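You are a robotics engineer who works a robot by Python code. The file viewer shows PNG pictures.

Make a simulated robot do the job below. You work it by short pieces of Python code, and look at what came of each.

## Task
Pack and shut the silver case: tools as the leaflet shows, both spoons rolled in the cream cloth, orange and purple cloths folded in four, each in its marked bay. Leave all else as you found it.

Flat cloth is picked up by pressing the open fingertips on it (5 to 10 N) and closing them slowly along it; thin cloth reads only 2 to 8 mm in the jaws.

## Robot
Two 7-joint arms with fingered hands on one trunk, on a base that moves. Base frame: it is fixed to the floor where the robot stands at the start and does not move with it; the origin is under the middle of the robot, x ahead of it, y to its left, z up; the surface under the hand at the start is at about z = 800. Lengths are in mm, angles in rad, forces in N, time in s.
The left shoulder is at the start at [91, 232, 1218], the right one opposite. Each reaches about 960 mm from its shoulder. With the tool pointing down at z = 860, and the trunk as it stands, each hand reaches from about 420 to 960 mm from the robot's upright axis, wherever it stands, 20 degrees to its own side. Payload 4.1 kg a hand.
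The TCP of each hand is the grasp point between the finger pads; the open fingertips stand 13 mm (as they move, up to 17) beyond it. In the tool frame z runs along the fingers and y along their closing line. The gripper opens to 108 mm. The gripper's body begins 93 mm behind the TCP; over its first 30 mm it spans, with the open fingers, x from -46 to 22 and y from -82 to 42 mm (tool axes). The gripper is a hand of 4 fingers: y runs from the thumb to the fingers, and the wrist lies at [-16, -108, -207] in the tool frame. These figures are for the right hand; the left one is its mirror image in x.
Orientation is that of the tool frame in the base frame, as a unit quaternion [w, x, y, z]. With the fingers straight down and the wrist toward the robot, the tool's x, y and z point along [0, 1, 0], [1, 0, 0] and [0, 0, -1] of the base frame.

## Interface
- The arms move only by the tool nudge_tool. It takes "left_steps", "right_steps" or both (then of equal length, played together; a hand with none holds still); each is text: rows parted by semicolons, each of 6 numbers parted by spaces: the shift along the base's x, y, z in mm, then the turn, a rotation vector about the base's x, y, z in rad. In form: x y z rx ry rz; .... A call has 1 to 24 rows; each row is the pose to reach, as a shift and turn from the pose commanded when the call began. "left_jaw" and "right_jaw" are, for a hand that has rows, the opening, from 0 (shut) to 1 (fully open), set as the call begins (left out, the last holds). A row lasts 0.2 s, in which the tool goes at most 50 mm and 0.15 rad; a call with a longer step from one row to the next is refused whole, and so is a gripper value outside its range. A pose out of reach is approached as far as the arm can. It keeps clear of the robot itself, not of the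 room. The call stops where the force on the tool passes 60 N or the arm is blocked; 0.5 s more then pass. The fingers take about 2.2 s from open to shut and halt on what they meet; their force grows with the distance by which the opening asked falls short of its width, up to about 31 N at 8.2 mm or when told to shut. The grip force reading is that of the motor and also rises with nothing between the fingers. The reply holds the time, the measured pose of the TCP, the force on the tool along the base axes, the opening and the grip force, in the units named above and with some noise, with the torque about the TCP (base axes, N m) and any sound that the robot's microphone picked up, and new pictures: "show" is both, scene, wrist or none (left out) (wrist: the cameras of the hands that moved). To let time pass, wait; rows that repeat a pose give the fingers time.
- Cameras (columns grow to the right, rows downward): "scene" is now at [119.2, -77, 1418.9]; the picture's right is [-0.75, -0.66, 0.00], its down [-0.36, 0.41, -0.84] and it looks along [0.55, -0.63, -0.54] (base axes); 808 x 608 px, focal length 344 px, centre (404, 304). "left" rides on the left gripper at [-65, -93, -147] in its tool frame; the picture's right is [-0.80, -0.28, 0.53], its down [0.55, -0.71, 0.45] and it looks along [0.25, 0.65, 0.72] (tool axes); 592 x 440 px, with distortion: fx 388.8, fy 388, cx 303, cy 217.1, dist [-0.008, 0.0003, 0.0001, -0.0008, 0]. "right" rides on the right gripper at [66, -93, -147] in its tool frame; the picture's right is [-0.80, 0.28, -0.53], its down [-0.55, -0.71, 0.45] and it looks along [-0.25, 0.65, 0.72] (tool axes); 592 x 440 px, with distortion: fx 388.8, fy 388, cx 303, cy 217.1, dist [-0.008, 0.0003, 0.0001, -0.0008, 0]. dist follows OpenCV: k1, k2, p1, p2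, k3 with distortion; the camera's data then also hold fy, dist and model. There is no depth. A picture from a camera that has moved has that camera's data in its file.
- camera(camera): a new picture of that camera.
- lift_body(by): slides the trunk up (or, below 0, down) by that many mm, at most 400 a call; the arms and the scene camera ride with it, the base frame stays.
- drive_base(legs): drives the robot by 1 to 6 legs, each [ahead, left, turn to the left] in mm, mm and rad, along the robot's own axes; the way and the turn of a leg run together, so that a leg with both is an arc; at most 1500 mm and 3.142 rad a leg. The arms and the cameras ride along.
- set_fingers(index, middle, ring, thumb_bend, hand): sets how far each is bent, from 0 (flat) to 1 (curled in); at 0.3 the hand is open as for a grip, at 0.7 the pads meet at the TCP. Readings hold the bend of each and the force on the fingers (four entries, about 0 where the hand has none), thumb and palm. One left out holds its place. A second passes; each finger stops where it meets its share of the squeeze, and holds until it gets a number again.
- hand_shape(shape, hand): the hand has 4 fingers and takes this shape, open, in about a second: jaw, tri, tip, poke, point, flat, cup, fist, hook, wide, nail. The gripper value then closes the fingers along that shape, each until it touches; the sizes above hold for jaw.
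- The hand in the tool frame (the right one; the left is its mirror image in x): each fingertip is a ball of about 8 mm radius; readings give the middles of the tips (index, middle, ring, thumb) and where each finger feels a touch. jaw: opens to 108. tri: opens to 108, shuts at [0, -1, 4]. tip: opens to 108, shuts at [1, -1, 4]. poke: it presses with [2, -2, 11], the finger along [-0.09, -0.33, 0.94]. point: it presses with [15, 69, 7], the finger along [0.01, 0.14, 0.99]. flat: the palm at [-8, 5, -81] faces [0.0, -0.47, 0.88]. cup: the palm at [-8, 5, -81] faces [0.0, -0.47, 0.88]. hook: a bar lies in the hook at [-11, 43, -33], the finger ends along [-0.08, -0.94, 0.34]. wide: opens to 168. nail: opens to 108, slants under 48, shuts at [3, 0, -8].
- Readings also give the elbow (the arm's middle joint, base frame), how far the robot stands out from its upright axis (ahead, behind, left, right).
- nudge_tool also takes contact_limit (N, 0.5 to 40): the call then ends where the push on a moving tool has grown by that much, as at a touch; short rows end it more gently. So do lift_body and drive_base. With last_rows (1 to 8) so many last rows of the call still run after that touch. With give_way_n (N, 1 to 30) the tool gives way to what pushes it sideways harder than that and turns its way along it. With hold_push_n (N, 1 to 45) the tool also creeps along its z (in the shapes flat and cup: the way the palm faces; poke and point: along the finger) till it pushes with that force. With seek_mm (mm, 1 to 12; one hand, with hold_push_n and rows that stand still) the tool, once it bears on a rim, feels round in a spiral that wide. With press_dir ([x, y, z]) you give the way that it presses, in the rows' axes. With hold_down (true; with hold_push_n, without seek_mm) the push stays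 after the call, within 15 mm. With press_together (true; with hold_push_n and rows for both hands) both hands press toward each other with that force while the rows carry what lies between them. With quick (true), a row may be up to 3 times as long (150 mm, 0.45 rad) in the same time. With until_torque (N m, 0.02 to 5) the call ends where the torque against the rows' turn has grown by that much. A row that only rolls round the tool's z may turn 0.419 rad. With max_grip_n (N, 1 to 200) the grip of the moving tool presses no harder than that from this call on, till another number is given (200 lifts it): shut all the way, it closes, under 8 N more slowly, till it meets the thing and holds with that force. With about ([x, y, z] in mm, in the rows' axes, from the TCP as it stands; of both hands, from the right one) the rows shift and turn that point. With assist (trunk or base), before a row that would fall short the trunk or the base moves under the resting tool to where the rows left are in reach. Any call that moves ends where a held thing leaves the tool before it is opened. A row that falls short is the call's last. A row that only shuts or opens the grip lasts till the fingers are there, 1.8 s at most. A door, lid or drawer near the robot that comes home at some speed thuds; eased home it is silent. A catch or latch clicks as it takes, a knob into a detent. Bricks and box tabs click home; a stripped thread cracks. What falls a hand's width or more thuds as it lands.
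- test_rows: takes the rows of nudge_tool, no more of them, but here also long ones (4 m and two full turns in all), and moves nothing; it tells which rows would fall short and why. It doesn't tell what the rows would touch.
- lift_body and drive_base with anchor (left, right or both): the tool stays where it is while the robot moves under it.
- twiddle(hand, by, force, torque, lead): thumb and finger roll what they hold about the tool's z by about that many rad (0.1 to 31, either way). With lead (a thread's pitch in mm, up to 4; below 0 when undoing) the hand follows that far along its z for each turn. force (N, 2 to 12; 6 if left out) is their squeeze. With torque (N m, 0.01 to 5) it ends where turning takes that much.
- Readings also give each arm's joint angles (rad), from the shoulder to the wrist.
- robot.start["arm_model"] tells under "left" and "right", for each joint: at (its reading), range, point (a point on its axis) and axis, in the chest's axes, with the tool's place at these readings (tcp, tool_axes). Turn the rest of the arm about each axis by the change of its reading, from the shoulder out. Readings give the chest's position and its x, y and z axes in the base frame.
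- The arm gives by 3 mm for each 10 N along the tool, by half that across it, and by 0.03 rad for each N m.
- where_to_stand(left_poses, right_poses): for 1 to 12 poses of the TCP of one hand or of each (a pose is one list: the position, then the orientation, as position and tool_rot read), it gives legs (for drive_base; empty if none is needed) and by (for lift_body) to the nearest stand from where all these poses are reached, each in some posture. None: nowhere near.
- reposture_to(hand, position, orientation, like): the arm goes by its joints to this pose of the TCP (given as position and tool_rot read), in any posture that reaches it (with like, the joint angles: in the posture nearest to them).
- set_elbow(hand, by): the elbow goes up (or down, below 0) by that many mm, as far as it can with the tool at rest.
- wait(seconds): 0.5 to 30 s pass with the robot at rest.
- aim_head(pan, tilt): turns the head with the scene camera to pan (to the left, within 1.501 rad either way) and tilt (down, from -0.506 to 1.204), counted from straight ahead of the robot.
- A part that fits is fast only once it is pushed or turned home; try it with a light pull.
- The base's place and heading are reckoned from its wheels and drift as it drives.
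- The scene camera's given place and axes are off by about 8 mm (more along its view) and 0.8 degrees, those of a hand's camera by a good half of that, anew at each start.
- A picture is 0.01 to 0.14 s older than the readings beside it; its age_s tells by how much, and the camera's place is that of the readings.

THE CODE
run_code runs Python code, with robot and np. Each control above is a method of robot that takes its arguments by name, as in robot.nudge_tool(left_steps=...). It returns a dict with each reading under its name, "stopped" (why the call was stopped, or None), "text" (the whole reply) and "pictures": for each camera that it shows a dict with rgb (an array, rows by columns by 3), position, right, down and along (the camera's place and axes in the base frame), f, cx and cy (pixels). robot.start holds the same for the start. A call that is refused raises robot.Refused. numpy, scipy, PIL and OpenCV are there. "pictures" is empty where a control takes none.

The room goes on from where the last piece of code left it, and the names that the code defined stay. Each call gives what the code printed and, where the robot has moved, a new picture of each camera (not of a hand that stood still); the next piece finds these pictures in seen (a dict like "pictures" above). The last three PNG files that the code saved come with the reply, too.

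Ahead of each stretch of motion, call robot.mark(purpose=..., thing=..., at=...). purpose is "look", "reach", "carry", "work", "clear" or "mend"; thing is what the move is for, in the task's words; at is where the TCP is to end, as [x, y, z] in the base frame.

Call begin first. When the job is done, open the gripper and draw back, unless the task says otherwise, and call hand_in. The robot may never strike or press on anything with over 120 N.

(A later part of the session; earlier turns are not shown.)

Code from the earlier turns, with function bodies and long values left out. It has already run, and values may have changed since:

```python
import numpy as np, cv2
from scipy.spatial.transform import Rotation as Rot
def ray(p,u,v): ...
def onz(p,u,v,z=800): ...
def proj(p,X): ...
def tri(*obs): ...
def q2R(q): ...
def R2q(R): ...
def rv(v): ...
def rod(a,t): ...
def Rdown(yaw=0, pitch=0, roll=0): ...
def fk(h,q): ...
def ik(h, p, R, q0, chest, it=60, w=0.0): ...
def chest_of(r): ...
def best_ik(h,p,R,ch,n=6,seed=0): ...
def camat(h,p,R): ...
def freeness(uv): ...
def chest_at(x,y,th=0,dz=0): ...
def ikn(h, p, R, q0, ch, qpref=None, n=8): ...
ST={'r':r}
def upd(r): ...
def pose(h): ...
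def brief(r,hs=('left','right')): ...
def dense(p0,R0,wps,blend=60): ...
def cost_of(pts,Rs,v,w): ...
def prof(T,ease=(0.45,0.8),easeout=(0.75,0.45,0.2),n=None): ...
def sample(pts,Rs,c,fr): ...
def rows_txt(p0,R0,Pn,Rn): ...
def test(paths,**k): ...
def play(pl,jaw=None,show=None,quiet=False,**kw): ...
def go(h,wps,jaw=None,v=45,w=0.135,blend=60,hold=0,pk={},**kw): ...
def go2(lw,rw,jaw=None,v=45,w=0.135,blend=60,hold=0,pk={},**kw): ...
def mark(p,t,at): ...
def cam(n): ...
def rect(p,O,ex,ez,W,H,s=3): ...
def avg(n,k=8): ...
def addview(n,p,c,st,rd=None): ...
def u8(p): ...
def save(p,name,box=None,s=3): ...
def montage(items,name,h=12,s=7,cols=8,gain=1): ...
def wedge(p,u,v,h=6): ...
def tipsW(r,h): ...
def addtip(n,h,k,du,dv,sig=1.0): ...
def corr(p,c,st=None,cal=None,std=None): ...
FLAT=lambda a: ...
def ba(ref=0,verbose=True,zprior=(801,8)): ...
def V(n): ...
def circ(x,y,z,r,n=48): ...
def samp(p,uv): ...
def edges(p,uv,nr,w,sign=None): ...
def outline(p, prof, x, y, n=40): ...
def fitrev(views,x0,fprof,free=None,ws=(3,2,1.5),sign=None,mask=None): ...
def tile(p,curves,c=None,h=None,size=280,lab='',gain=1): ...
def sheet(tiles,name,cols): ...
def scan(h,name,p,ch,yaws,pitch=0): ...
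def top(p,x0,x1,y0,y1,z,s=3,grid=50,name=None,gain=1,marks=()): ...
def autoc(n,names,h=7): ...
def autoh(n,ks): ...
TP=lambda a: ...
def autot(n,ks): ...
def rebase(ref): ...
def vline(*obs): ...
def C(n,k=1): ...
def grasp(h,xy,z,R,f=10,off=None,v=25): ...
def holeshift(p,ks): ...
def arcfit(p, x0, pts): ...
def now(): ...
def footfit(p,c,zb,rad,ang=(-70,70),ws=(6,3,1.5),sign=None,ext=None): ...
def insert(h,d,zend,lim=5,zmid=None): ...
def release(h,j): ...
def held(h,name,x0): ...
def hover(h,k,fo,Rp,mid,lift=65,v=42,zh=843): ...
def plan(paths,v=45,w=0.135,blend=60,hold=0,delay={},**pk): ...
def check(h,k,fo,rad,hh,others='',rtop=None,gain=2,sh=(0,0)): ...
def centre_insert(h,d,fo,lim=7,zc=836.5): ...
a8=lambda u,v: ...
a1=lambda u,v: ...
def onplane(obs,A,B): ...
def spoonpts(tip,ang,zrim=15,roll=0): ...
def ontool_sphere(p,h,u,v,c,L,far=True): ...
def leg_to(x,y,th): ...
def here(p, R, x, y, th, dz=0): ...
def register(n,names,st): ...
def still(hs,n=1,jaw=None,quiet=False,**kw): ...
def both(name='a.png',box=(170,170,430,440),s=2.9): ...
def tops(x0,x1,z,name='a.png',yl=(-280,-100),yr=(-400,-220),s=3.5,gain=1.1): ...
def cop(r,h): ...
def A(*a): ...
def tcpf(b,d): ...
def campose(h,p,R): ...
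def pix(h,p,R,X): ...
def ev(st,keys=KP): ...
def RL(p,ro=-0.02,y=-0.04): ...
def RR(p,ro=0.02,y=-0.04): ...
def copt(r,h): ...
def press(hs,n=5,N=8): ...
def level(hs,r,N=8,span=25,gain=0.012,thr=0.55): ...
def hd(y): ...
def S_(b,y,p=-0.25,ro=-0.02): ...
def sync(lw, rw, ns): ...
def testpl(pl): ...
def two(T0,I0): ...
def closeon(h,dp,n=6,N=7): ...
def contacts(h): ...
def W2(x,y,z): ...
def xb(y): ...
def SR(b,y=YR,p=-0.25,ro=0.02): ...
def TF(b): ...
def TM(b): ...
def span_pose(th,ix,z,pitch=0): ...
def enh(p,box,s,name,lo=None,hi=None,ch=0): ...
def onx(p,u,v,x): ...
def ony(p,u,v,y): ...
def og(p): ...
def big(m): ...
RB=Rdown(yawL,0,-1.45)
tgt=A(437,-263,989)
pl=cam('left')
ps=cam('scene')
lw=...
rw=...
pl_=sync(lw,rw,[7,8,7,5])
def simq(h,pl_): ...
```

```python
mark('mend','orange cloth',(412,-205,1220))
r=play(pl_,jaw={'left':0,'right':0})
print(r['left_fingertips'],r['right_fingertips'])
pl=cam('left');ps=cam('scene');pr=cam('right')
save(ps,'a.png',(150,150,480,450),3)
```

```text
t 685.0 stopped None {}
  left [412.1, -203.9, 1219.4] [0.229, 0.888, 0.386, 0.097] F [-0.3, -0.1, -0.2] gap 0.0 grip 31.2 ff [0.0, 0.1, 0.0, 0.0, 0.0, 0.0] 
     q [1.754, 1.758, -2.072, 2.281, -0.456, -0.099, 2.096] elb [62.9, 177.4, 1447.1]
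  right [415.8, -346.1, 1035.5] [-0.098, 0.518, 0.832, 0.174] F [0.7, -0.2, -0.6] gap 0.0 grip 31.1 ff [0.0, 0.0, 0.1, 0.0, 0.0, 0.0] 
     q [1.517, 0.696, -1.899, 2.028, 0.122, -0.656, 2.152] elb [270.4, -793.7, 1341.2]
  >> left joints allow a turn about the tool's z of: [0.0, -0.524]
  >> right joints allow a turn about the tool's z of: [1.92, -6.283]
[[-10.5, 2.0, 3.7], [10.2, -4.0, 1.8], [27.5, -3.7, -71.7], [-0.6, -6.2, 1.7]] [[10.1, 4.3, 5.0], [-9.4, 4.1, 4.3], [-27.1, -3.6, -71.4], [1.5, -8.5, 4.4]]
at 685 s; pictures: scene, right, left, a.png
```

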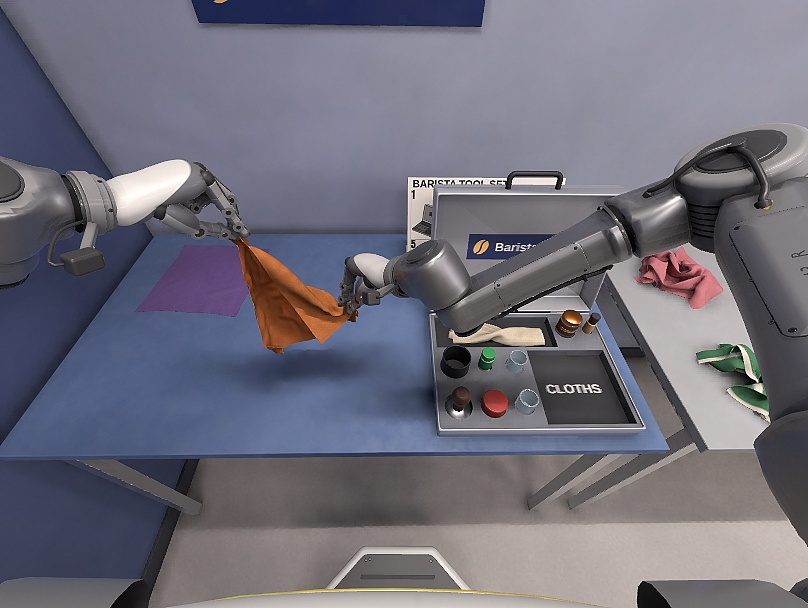

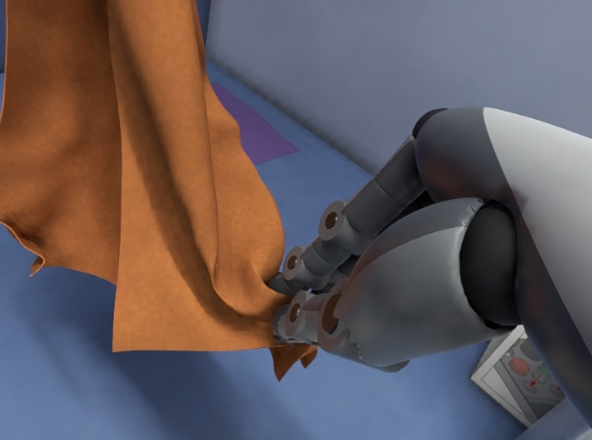

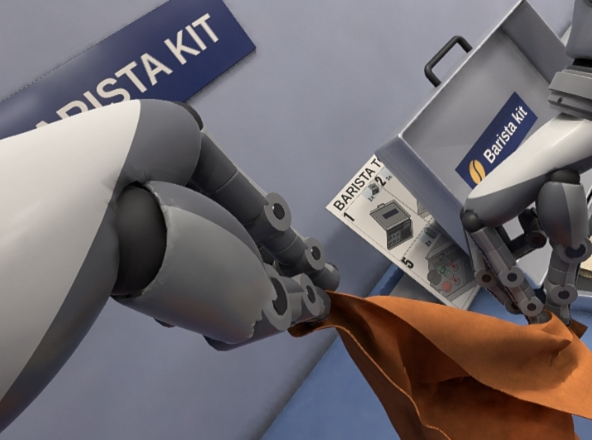

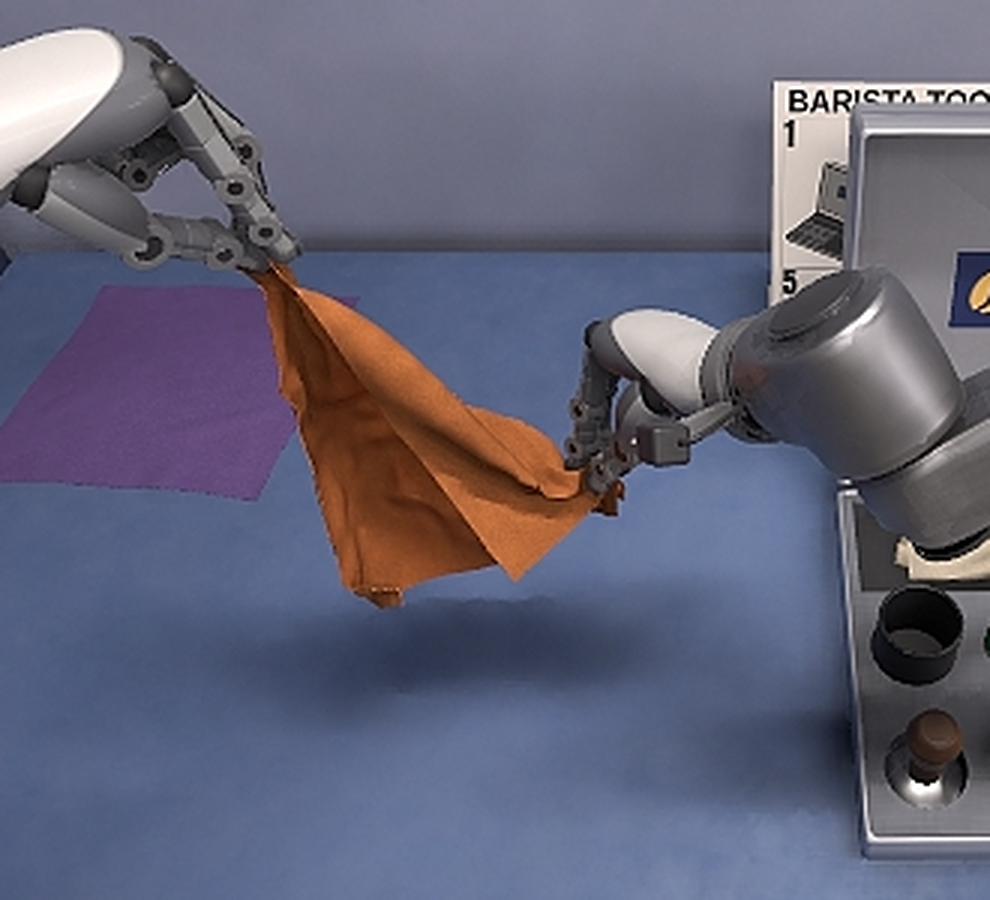

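```python
save(pr,'c.png',(0,180,140,360),5)
print('A',tri((ps,322,343),(pr,112,351)),'C',tri((ps,278,352),(pr,32,275)))
wps=[(A(415,-345,1035),pose('right')[1]),(A(405,-375,1045),Rdown(0.35,0.1,0.6)),(A(395,-375,1020),Rdown(0.0,0,1.1))]
t=test({'right':wps[1:]},v=25)
r=still(('right',),3,jaw=0.55)
r=go('right',wps[1:],v=25,hold=2)
print(r['left_fingertips'])
pl=cam('left');ps=cam('scene');pr=cam('right')
save(ps,'a.png',(150,150,480,450),3)
```

```text
A (array([ 351.81, -292.99,  999.97]), [3.6, 3.6]) C (array([ 355.86, -207.68,  971.76]), [5.5, 5.5])
9 rows; every row is in reach
t 688.7 stopped None {}
  right [415.9, -346.0, 1035.5] [-0.098, 0.518, 0.832, 0.174] F [0.2, 0.1, 0.0] gap 59.3 grip 0.0 ff [0.0, 0.1, 0.0, 0.0, 0.0, 0.0] 
     q [1.517, 0.696, -1.899, 2.026, 0.122, -0.654, 2.152] elb [270.4, -793.7, 1341.2]
  >> right joints allow a turn about the tool's z of: [1.92, -6.283]
   tips [[10.7, 36.9, 4.9], [-8.9, 36.9, 4.5], [-26.9, -8.6, -59.8], [-4.1, -37.6, 2.1]]
t 691.5 stopped None {}
  right [395.5, -374.6, 1020.2] [-0.367, 0.602, 0.606, 0.369] F [0.5, -0.9, -0.2] gap 59.2 grip 0.0 ff [0.0, 0.0, 0.0, 0.0, 0.0, 0.0] 
     q [0.785, 0.777, -1.372, 1.993, -0.232, -0.461, 2.538] elb [147.6, -875.2, 1128.8]
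  >> right joints allow a turn about the tool's z of: [1.571, -6.283]
[[-10.5, 2.0, 3.7], [10.2, -4.0, 1.8], [27.5, -3.7, -71.7], [-0.6, -6.2, 1.7]]
at 692 s; pictures: scene, right, c.png, a.png
```

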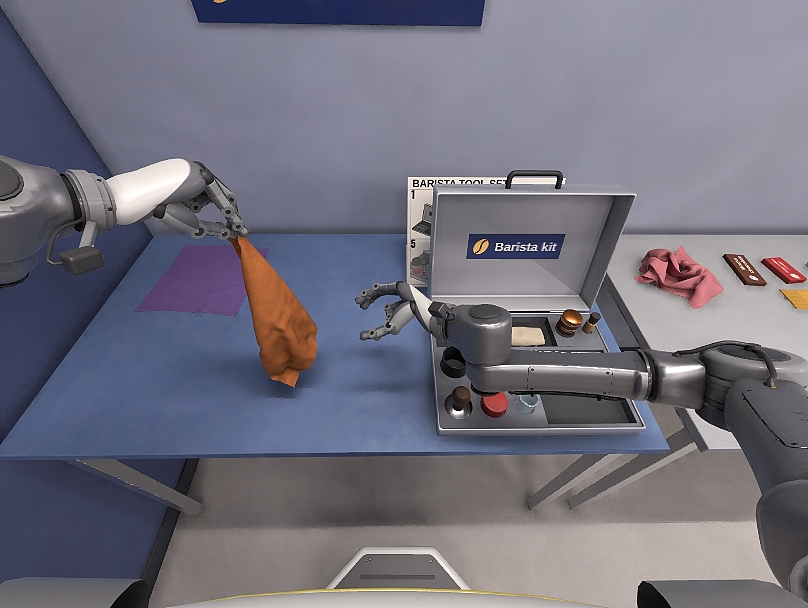

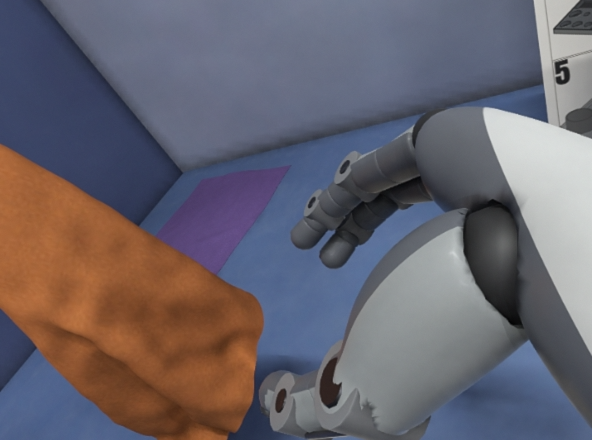

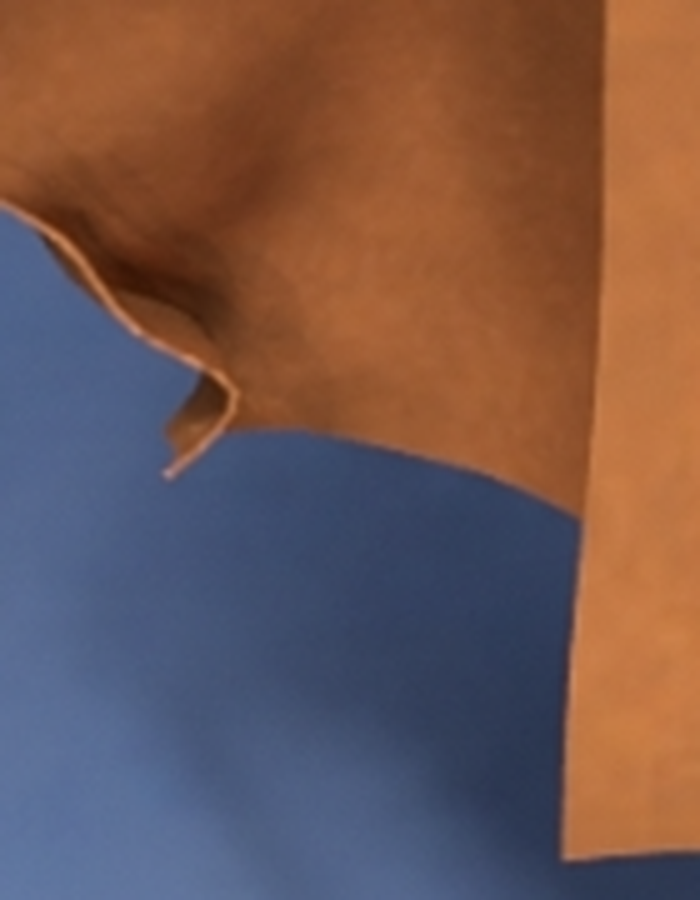

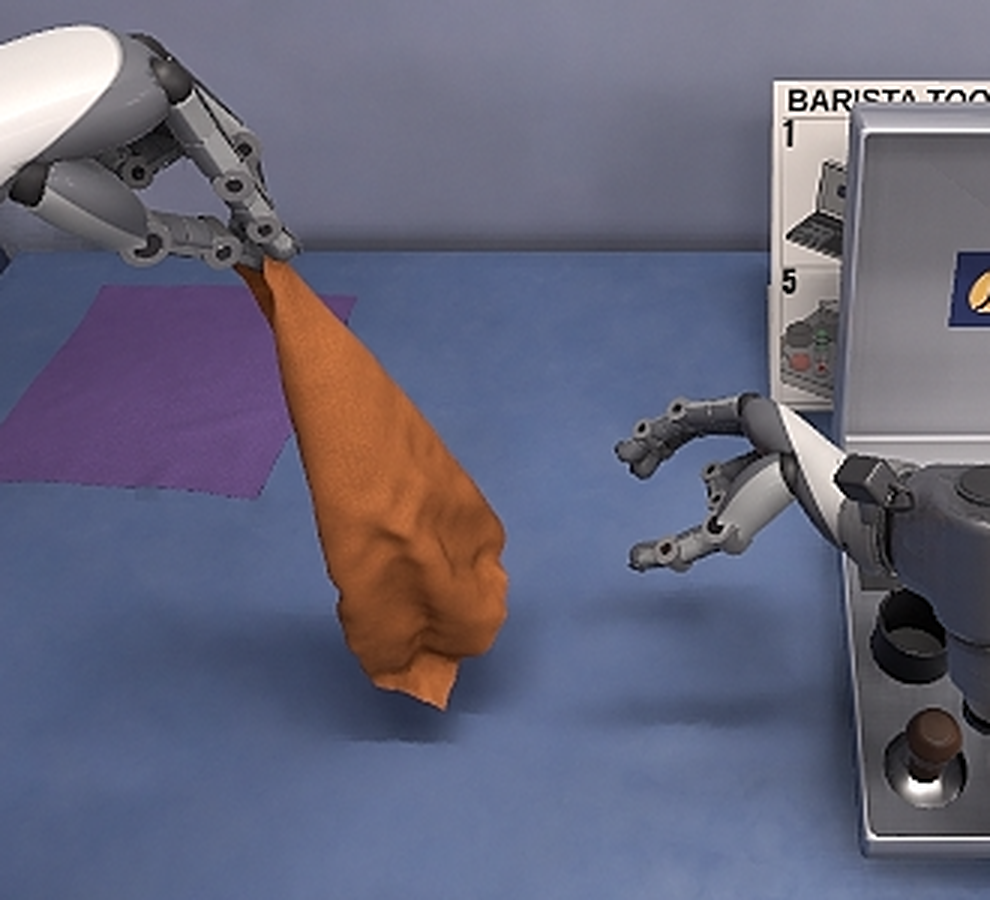

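```python
import time
ims=[]
r=upd(robot.wait(seconds=1.5))
for k in range(3):
    ps=cam('scene');pr=cam('right');ims.append(ps['rgb'][220:420,200:360]);time.sleep(0.25)
save(np.hstack(ims),'a.png',None,3);save(pr,'b.png',None,1.6);save(cam('left'),'c.png',None,1.5)
```

```text
at 696 s; pictures: scene, a.png, b.png, c.png
```

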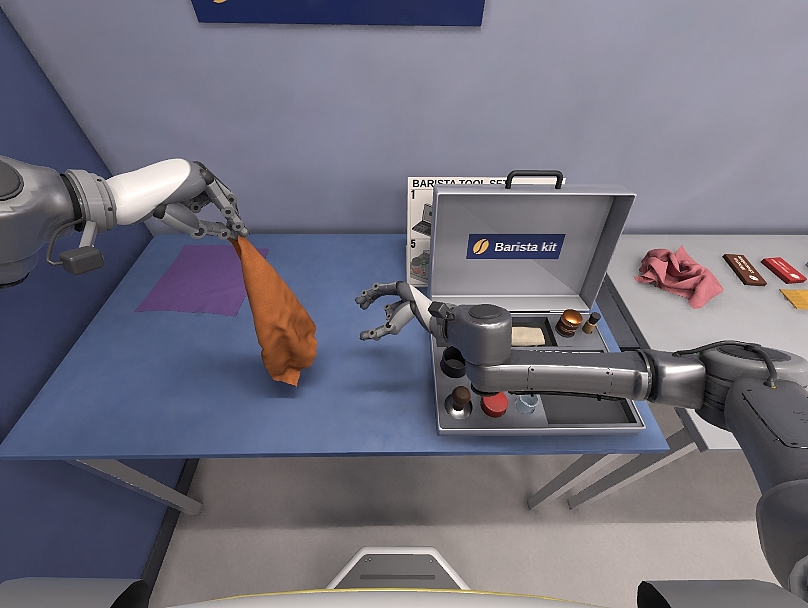

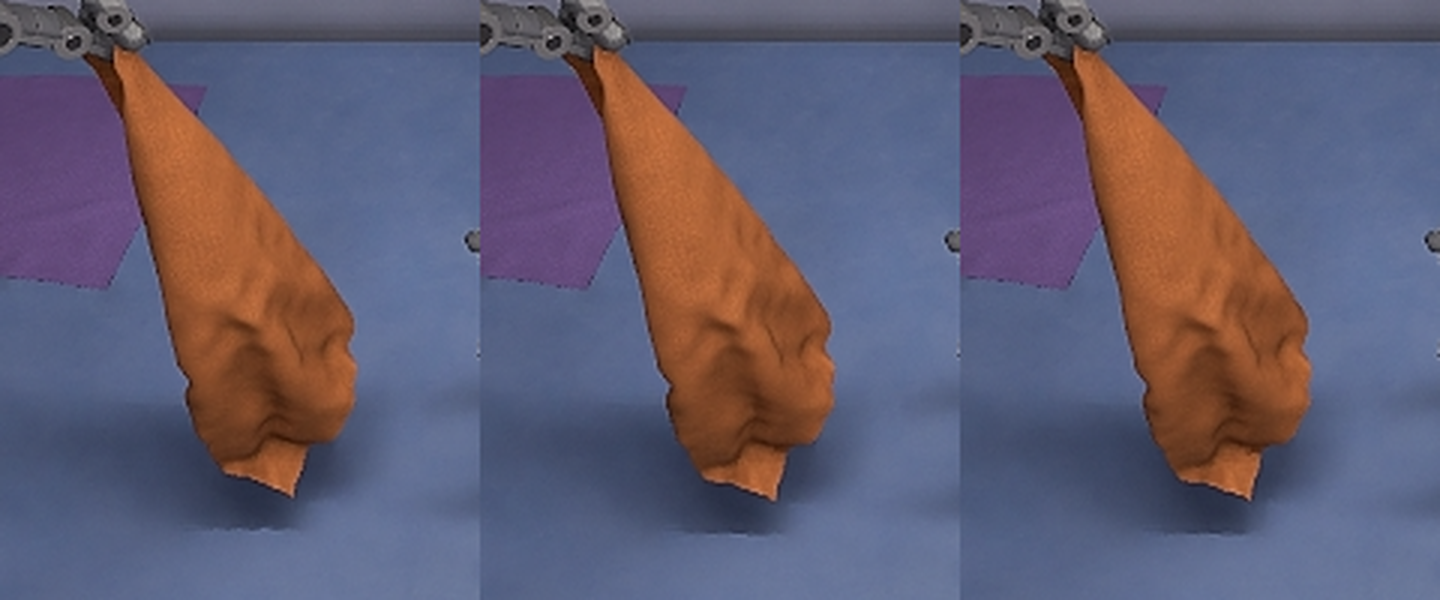

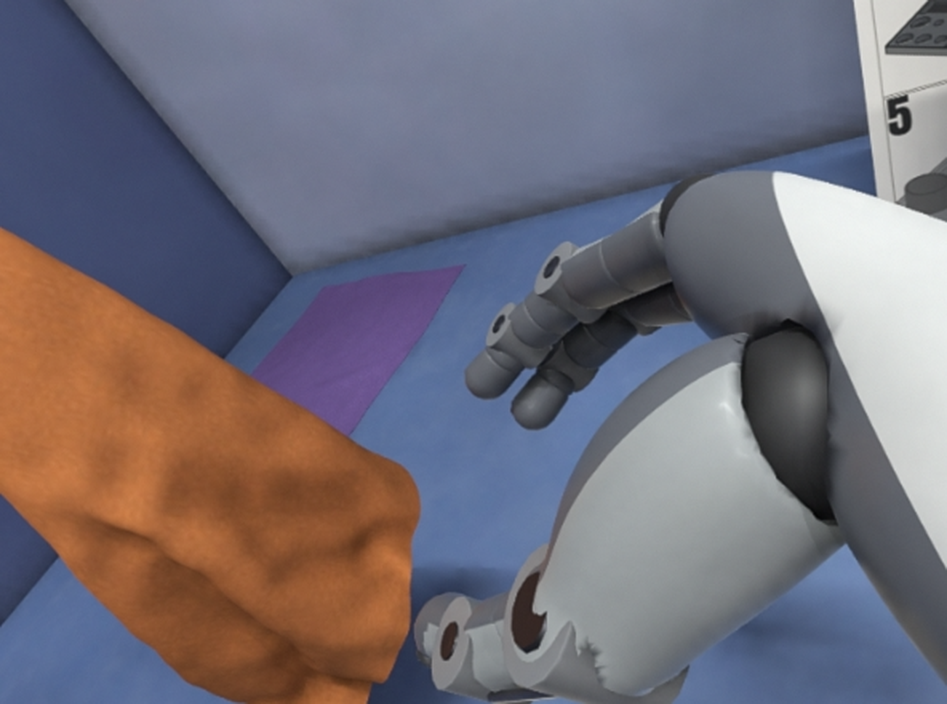

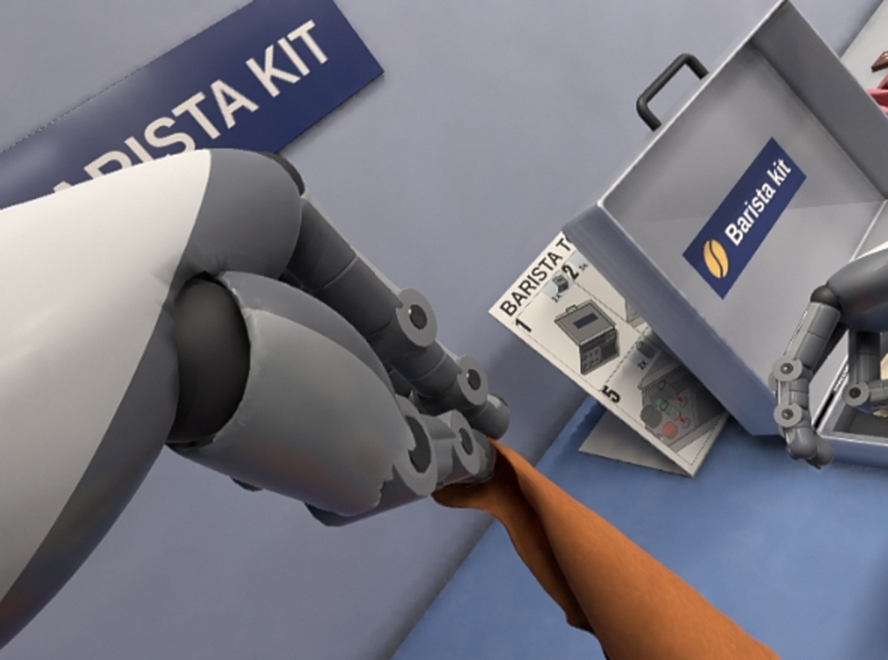

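```python
wps=[(A(440,-215,1235),Rdown(0.35,0.3,0))]
t=test({'left':wps},w=0.08)
if 'every row' in t['text']:
    mark('mend','orange cloth',wps[0][0])
    r=go('left',wps,jaw=0,w=0.08,hold=2)
    print(r['left_fingertips'])
    ps=cam('scene');pr=cam('right')
    save(ps,'a.png',(150,150,480,450),3);save(pr,'b.png',None,1.6)
```

```text
17 rows; left hand would fall short: row 9, 10, 11, 12, 13, 14, 15, 16, 17 (row 9: joint 3, 4 at its end (1 is at the shoulder); short by 2.0 mm and 0.105 rad; another posture of the arm reaches the last pose; with assist the robot looks for a place from which the rows are in reach)
at 696 s; pictures: scene
```

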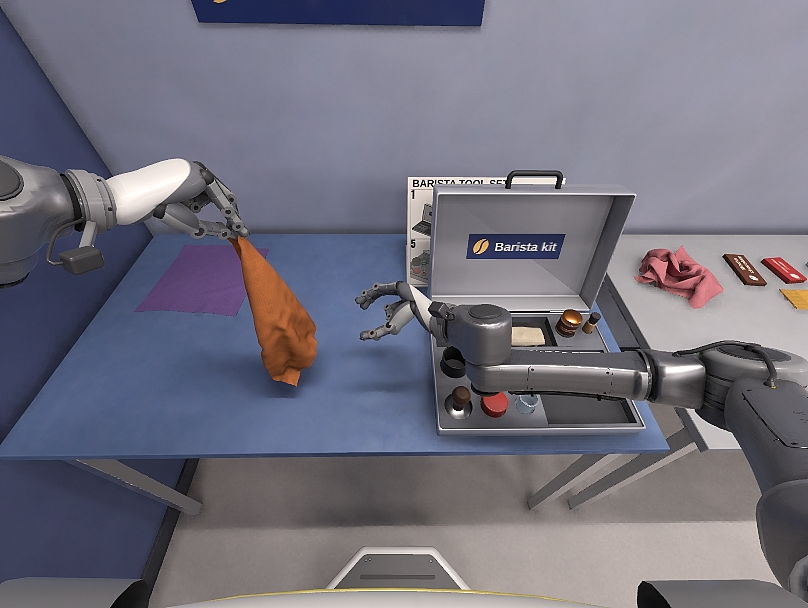

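```python
for P,yaw,pit in (((490,-220,1220),0.3,0.2),((510,-220,1220),0.35,0.3),((480,-220,1220),0.3,0.0),((500,-230,1220),0.6,0.0)):
    print(P,yaw,pit);test({'left':[(A(*P),Rdown(yaw,pit,0))]},w=0.08)
    print(np.round(simq('left',plan({'left':[(A(*P),Rdown(yaw,pit,0))]},w=0.08))[-1],2))
```

```text
(490, -220, 1220) 0.3 0.2
16 rows; every row is in reach
[ 2.37  1.04 -2.49  2.31  0.9  -1.01  2.26  0.08]
(510, -220, 1220) 0.35 0.3
17 rows; every row is in reach
[ 2.29  1.02 -2.42  2.29  0.83 -1.15  2.33  0.08]
(480, -220, 1220) 0.3 0.0
17 rows; every row is in reach
[ 2.46  1.   -2.54  2.24  1.23 -0.81  2.04  0.12]
(500, -230, 1220) 0.6 0.0
21 rows; every row is in reach
[ 2.43  0.85 -2.49  2.12  1.47 -0.94  2.19  0.1 ]
at 696 s; pictures: scene
```

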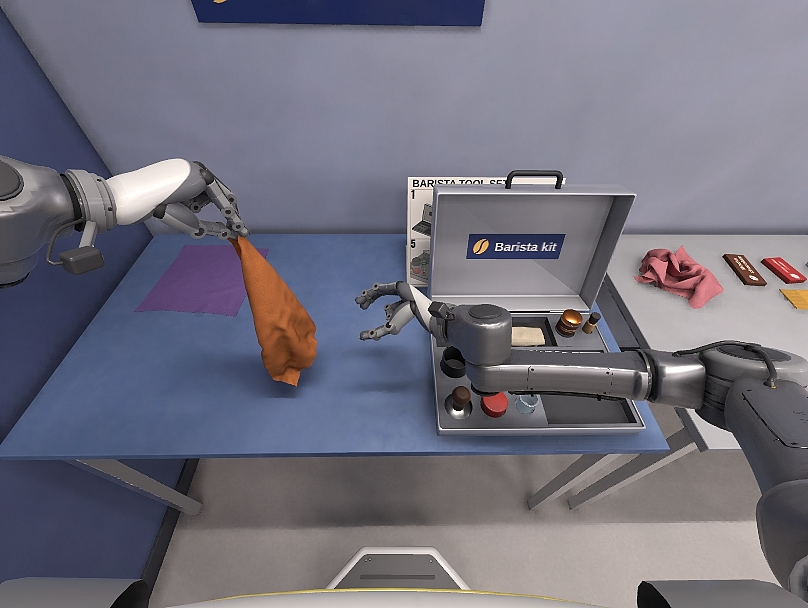

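```python
wps=[(A(500,-230,1220),Rdown(0.6,0.0,0))]
mark('mend','orange cloth',wps[0][0])
r=go('left',wps,jaw=0,w=0.09,hold=3)
print(r['left_fingertips'])
ps=cam('scene');pr=cam('right')
save(ps,'a.png',(150,150,480,450),3);save(pr,'b.png',None,1.6)
```

```text
t 702.1 stopped None {}
  left [500.4, -231.4, 1220.6] [-0.001, 0.467, 0.884, 0.0] F [0.4, -0.7, -0.8] gap 0.0 grip 30.6 ff [0.0, 0.0, 0.0, 0.0, 0.0, 0.0] 
     q [2.159, 1.058, -2.087, 2.143, 1.356, -1.285, 2.145] elb [229.4, -9.9, 1563.2]
  >> left joints allow a turn about the tool's z of: [4.538, -1.92]
[[-10.5, 2.0, 3.7], [10.2, -4.0, 1.8], [27.5, -3.7, -71.7], [-0.6, -6.2, 1.7]]
at 702 s; pictures: scene, left, a.png, b.png
```

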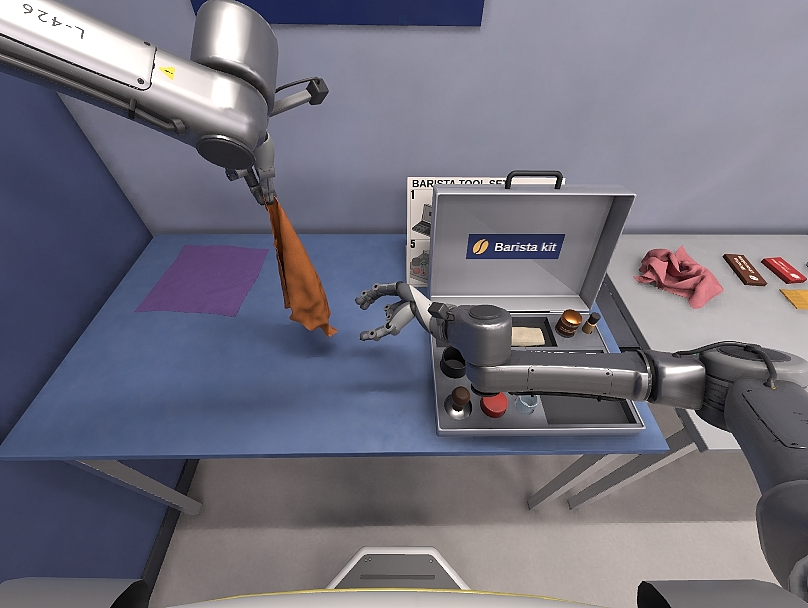

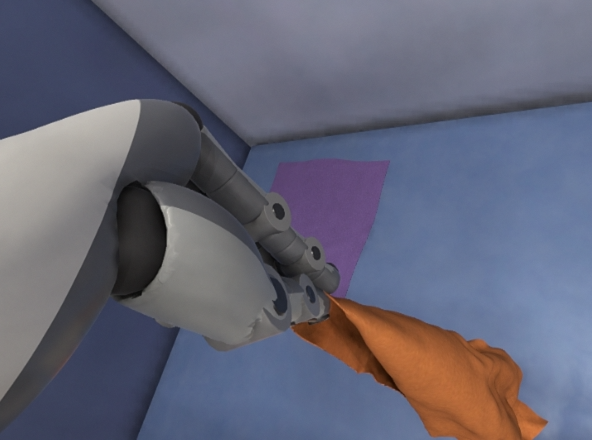

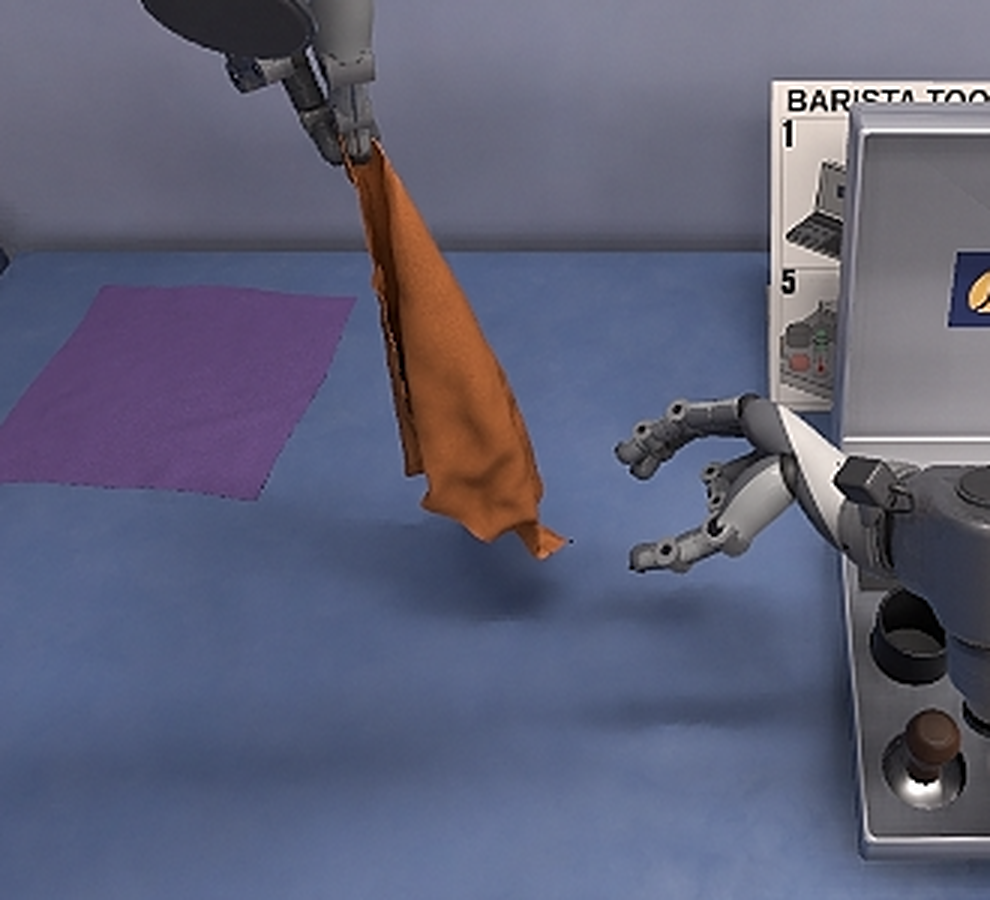

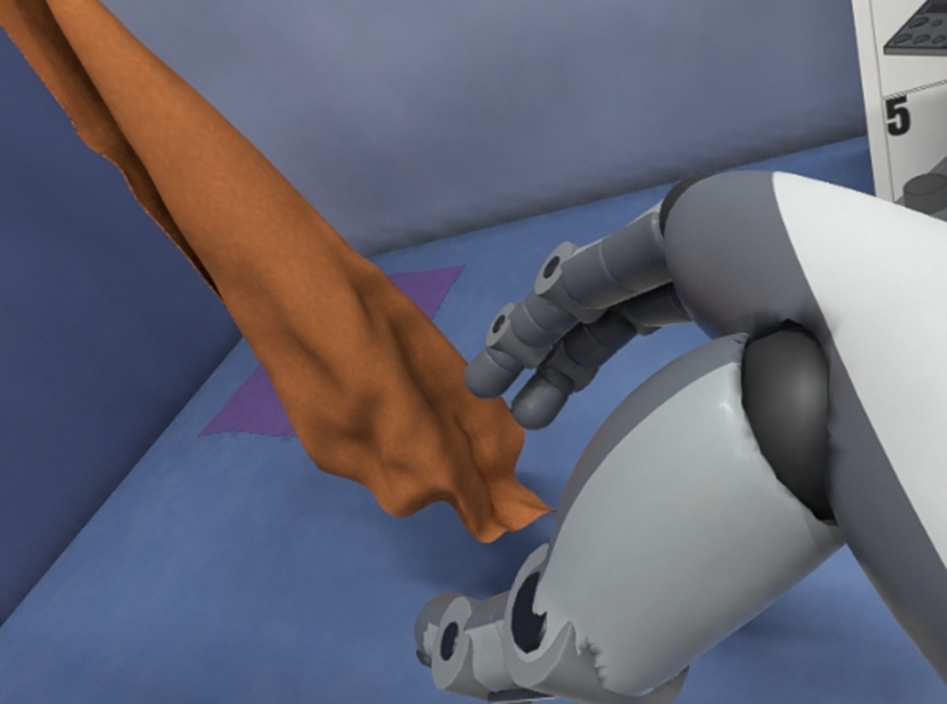

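```python
lw=[(A(490,-215,1230),Rdown(1.4,0.0,0)),(A(480,-205,1240),Rdown(2.15,0.0,0))]
rw=[(A(385,-330,1015),Rdown(-0.45,0,1.25)),(A(375,-285,1005),Rdown(-0.9,0,1.35))]
pl_=sync(lw,rw,[8,8]);ok=testpl(pl_)
print(np.round(simq('left',pl_)[-1],2),np.round(simq('right',pl_)[-1],2))
```

```text
19 rows; every row is in reach
[ 2.25  0.68 -2.28  1.55  2.37 -1.67  2.98  0.27] [ 0.33  0.04 -1.25  1.68 -1.03 -1.31  2.81  0.  ]
at 703 s; pictures: scene
```

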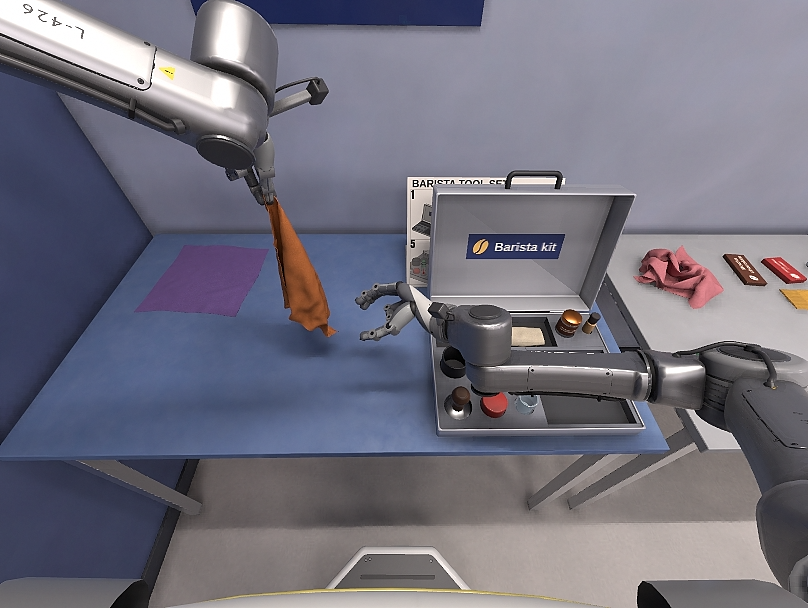

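```python
mark('mend','orange cloth',(375,-285,1005))
r=play(pl_,jaw={'left':0,'right':0.5})
print(r['left_fingertips'])
time.sleep(1.0)
ps=cam('scene');pr=cam('right')
save(ps,'a.png',(180,170,400,400),4);save(255*(pr['rgb']/255.)**0.8,'b.png',None,1.8)
```

```text
t 707.6 stopped None {}
  left [481.1, -204.7, 1238.5] [-0.001, -0.284, 0.959, 0.0] F [0.4, -0.1, -0.5] gap 0.0 grip 30.8 ff [0.0, 0.0, 0.1, 0.0, 0.0, 0.1] 
     q [2.227, 0.726, -2.225, 1.573, 2.327, -1.703, 3.016] elb [255.4, -134.3, 1584.2]
  right [376.0, -284.0, 1002.5] [-0.209, 0.737, 0.256, 0.59] F [0.6, -0.3, -0.7] gap 54.0 grip 0.1 ff [0.1, 0.0, 0.0, 0.0, 0.1, 0.1] 
     q [0.291, 0.024, -1.222, 1.672, -1.059, -1.278, 2.791] elb [22.0, -626.0, 949.4]
  >> left joints allow a turn about the tool's z of: [6.109, -0.349]
  >> right joints allow a turn about the tool's z of: [0.349, -3.316]
[[-10.5, 2.0, 3.7], [10.2, -4.0, 1.8], [27.5, -3.7, -71.7], [-0.6, -6.2, 1.7]]
at 709 s; pictures: scene, right, left, a.png, b.png
```

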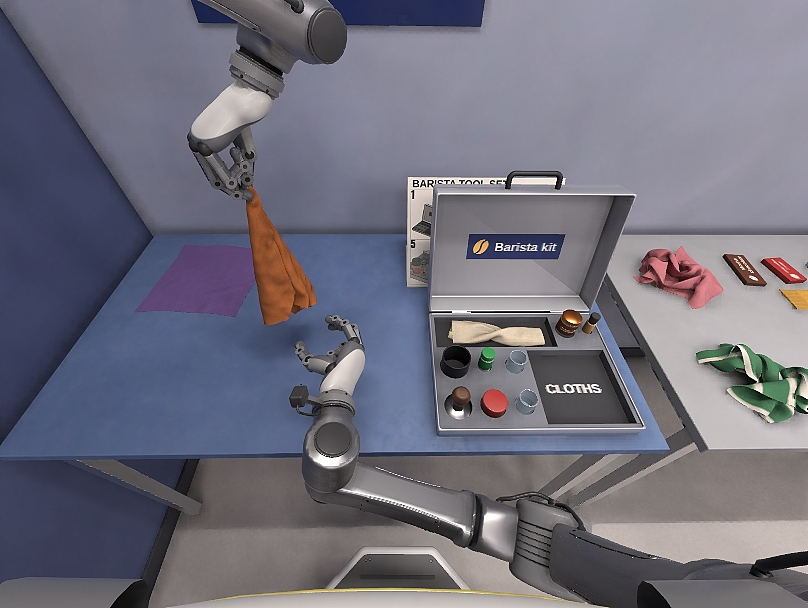

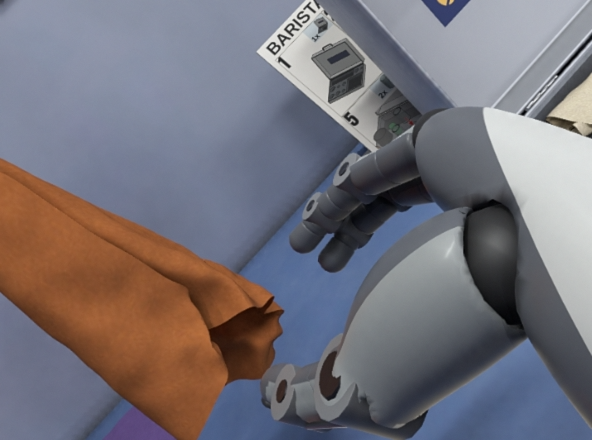

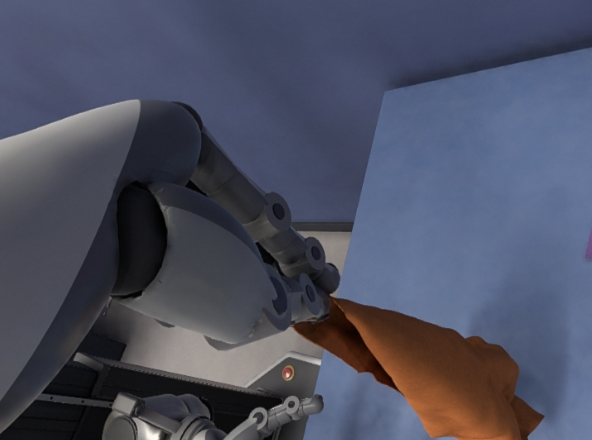

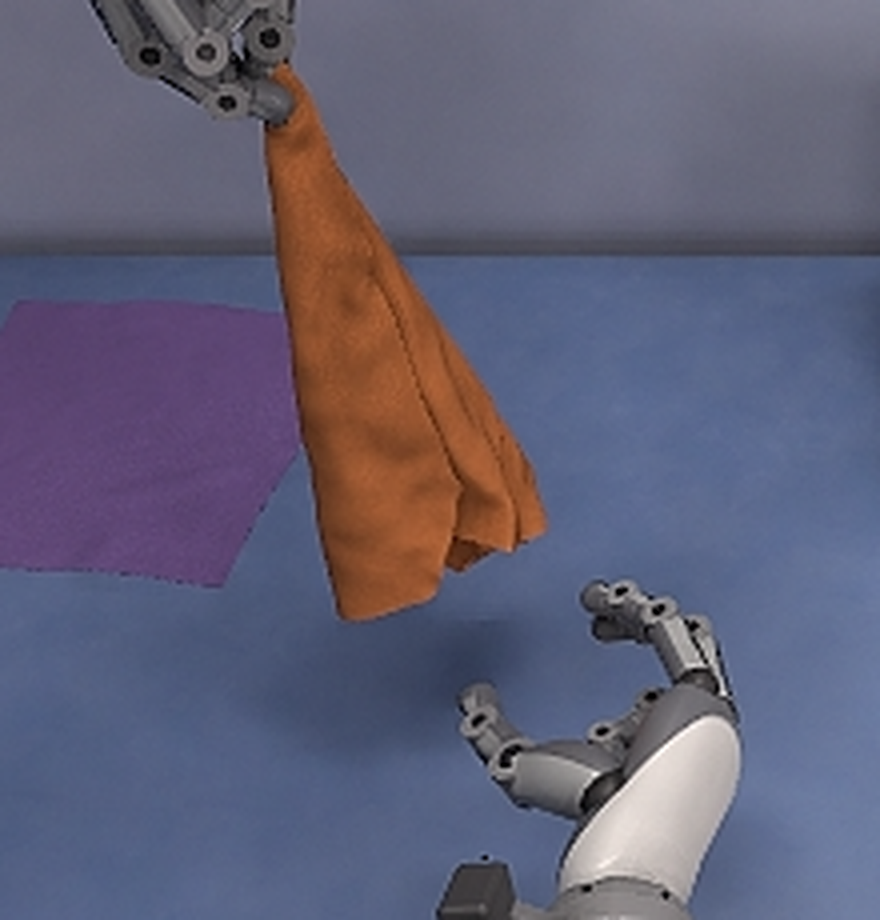

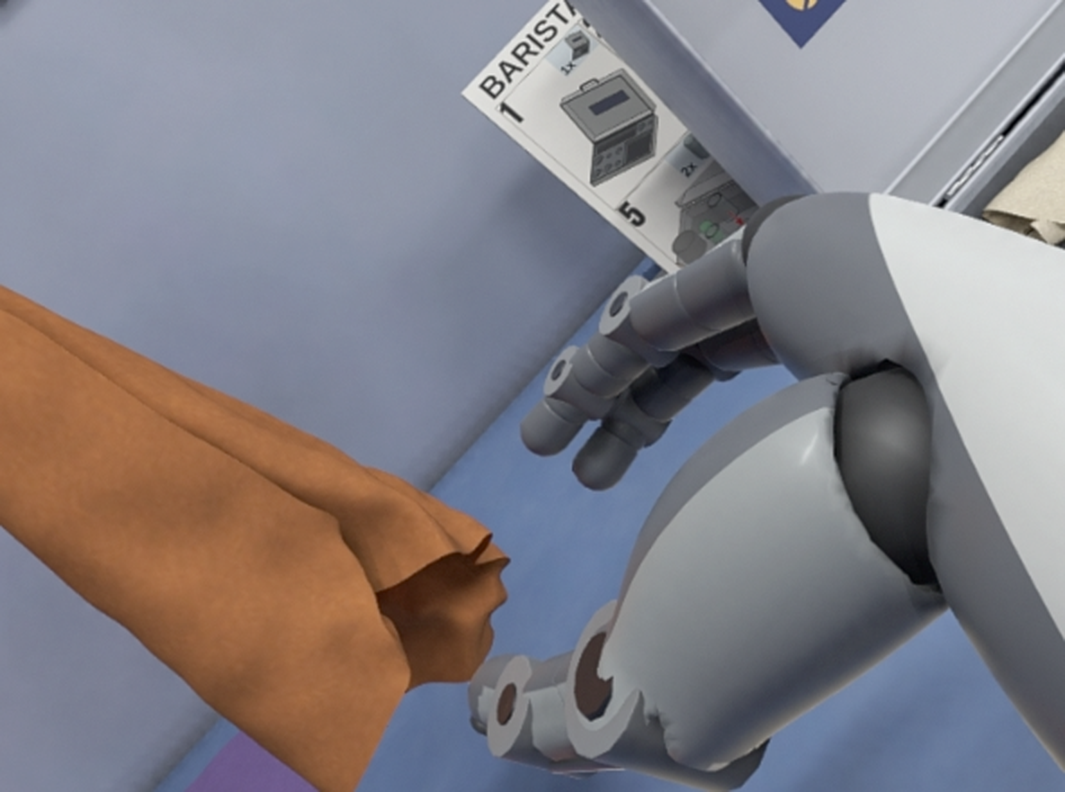

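```python
ps=cam('scene');pr=cam('right')
save(255*(ps['rgb'][260:340,250:330]/255.)**0.9,'a.png',None,11);save(255*(pr['rgb'][240:440,110:310]/255.)**0.7,'b.png',None,4.5)
S=lambda u,v:(ps,180+u/4,170+v/4);Rr2=lambda u,v:(pr,u/1.8,v/1.8)
for nm,a,b in (('hem bend',(461,490),(338,520)),('flap low right',(436,597),(409,690)),('A low',(512,550),(470,552)),('A2',(545,532),(490,535)),('A1',(455,540),(380,592))):
    print(nm,tri(S(*a),Rr2(*b)))
```

```text
hem bend (array([ 466.42, -233.78, 1018.59]), [0.3, 0.3])
flap low right (array([ 444.03, -207.77,  963.65]), [3.5, 3.5])
A low (array([ 468.92, -250.3 ,  968.29]), [2.1, 2.1])
A2 (array([ 495.84, -259.52,  951.37]), [0.2, 0.2])
A1 (array([ 458.83, -224.12,  990.57]), [1.3, 1.3])
at 709 s; pictures: a.png, b.png
```

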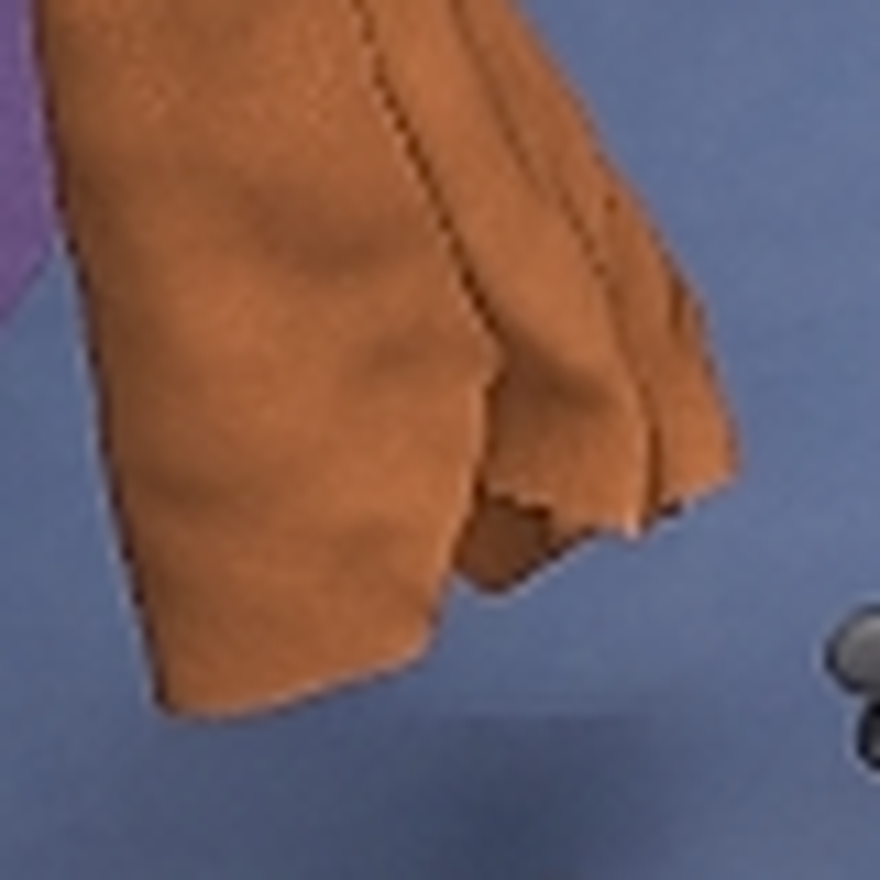

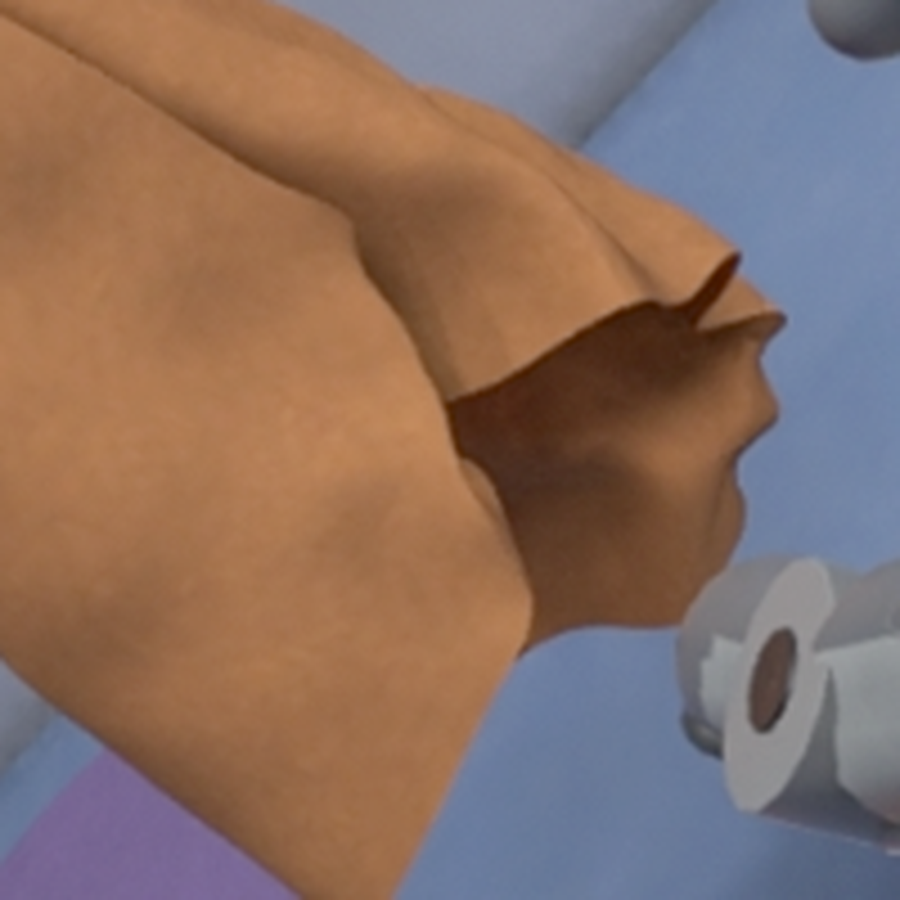

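```python
for yaw,ro in ((-0.33,1.8),(-0.33,1.65),(-0.4,1.55)):
    RC=Rdown(yaw,0,ro);h_=RC[:,2];tgt=A(437,-199,972)
    wps=[(tgt-55*h_-A(6,0,4),RC),(tgt,RC)]
    print(yaw,ro,h_);test({'right':wps},v=25);print(np.round(simq('right',plan({'right':wps},v=25))[-1],2), np.round(tgt+RC@A(-16,-108,-207)))
```

```text
-0.33 1.8 [0.32 0.92 0.23]
10 rows; right hand would fall short: row 4, 5, 6, 7, 8, 9, 10 (row 4: joint 7 at its end (1 is at the shoulder); short by 11.0 mm and 0.122 rad; another posture of the arm reaches the last pose; with assist the robot looks for a place from which the rows are in reach)
[ 0.09 -0.38 -0.57  1.2  -0.23  0.27  1.68  0.31] [ 271. -351.  909.]
-0.33 1.65 [0.32 0.94 0.08]
10 rows; right hand would fall short: row 5, 6, 7, 8, 9, 10 (row 5: the arm would meet the robot's body; short by 9.0 mm and 0.105 rad; another posture of the arm reaches the last pose; with assist the robot looks for a place from which the rows are in reach)
[ 0.07 -0.38 -0.55  1.25 -0.61  0.13  1.94  0.37] [ 268. -358.  940.]
-0.4 1.55 [ 0.39  0.92 -0.02]
9 rows; right hand would fall short: row 5, 6, 7, 8, 9 (row 5: the arm would meet the robot's body; short by 3.0 mm and 0.035 rad; another posture of the arm reaches the last pose; with assist the robot looks for a place from which the rows are in reach)
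[ 0.02 -0.38 -0.56  1.32 -0.63 -0.02  1.85 36.31] [ 257. -348.  960.]
at 709 s; pictures: scene
```

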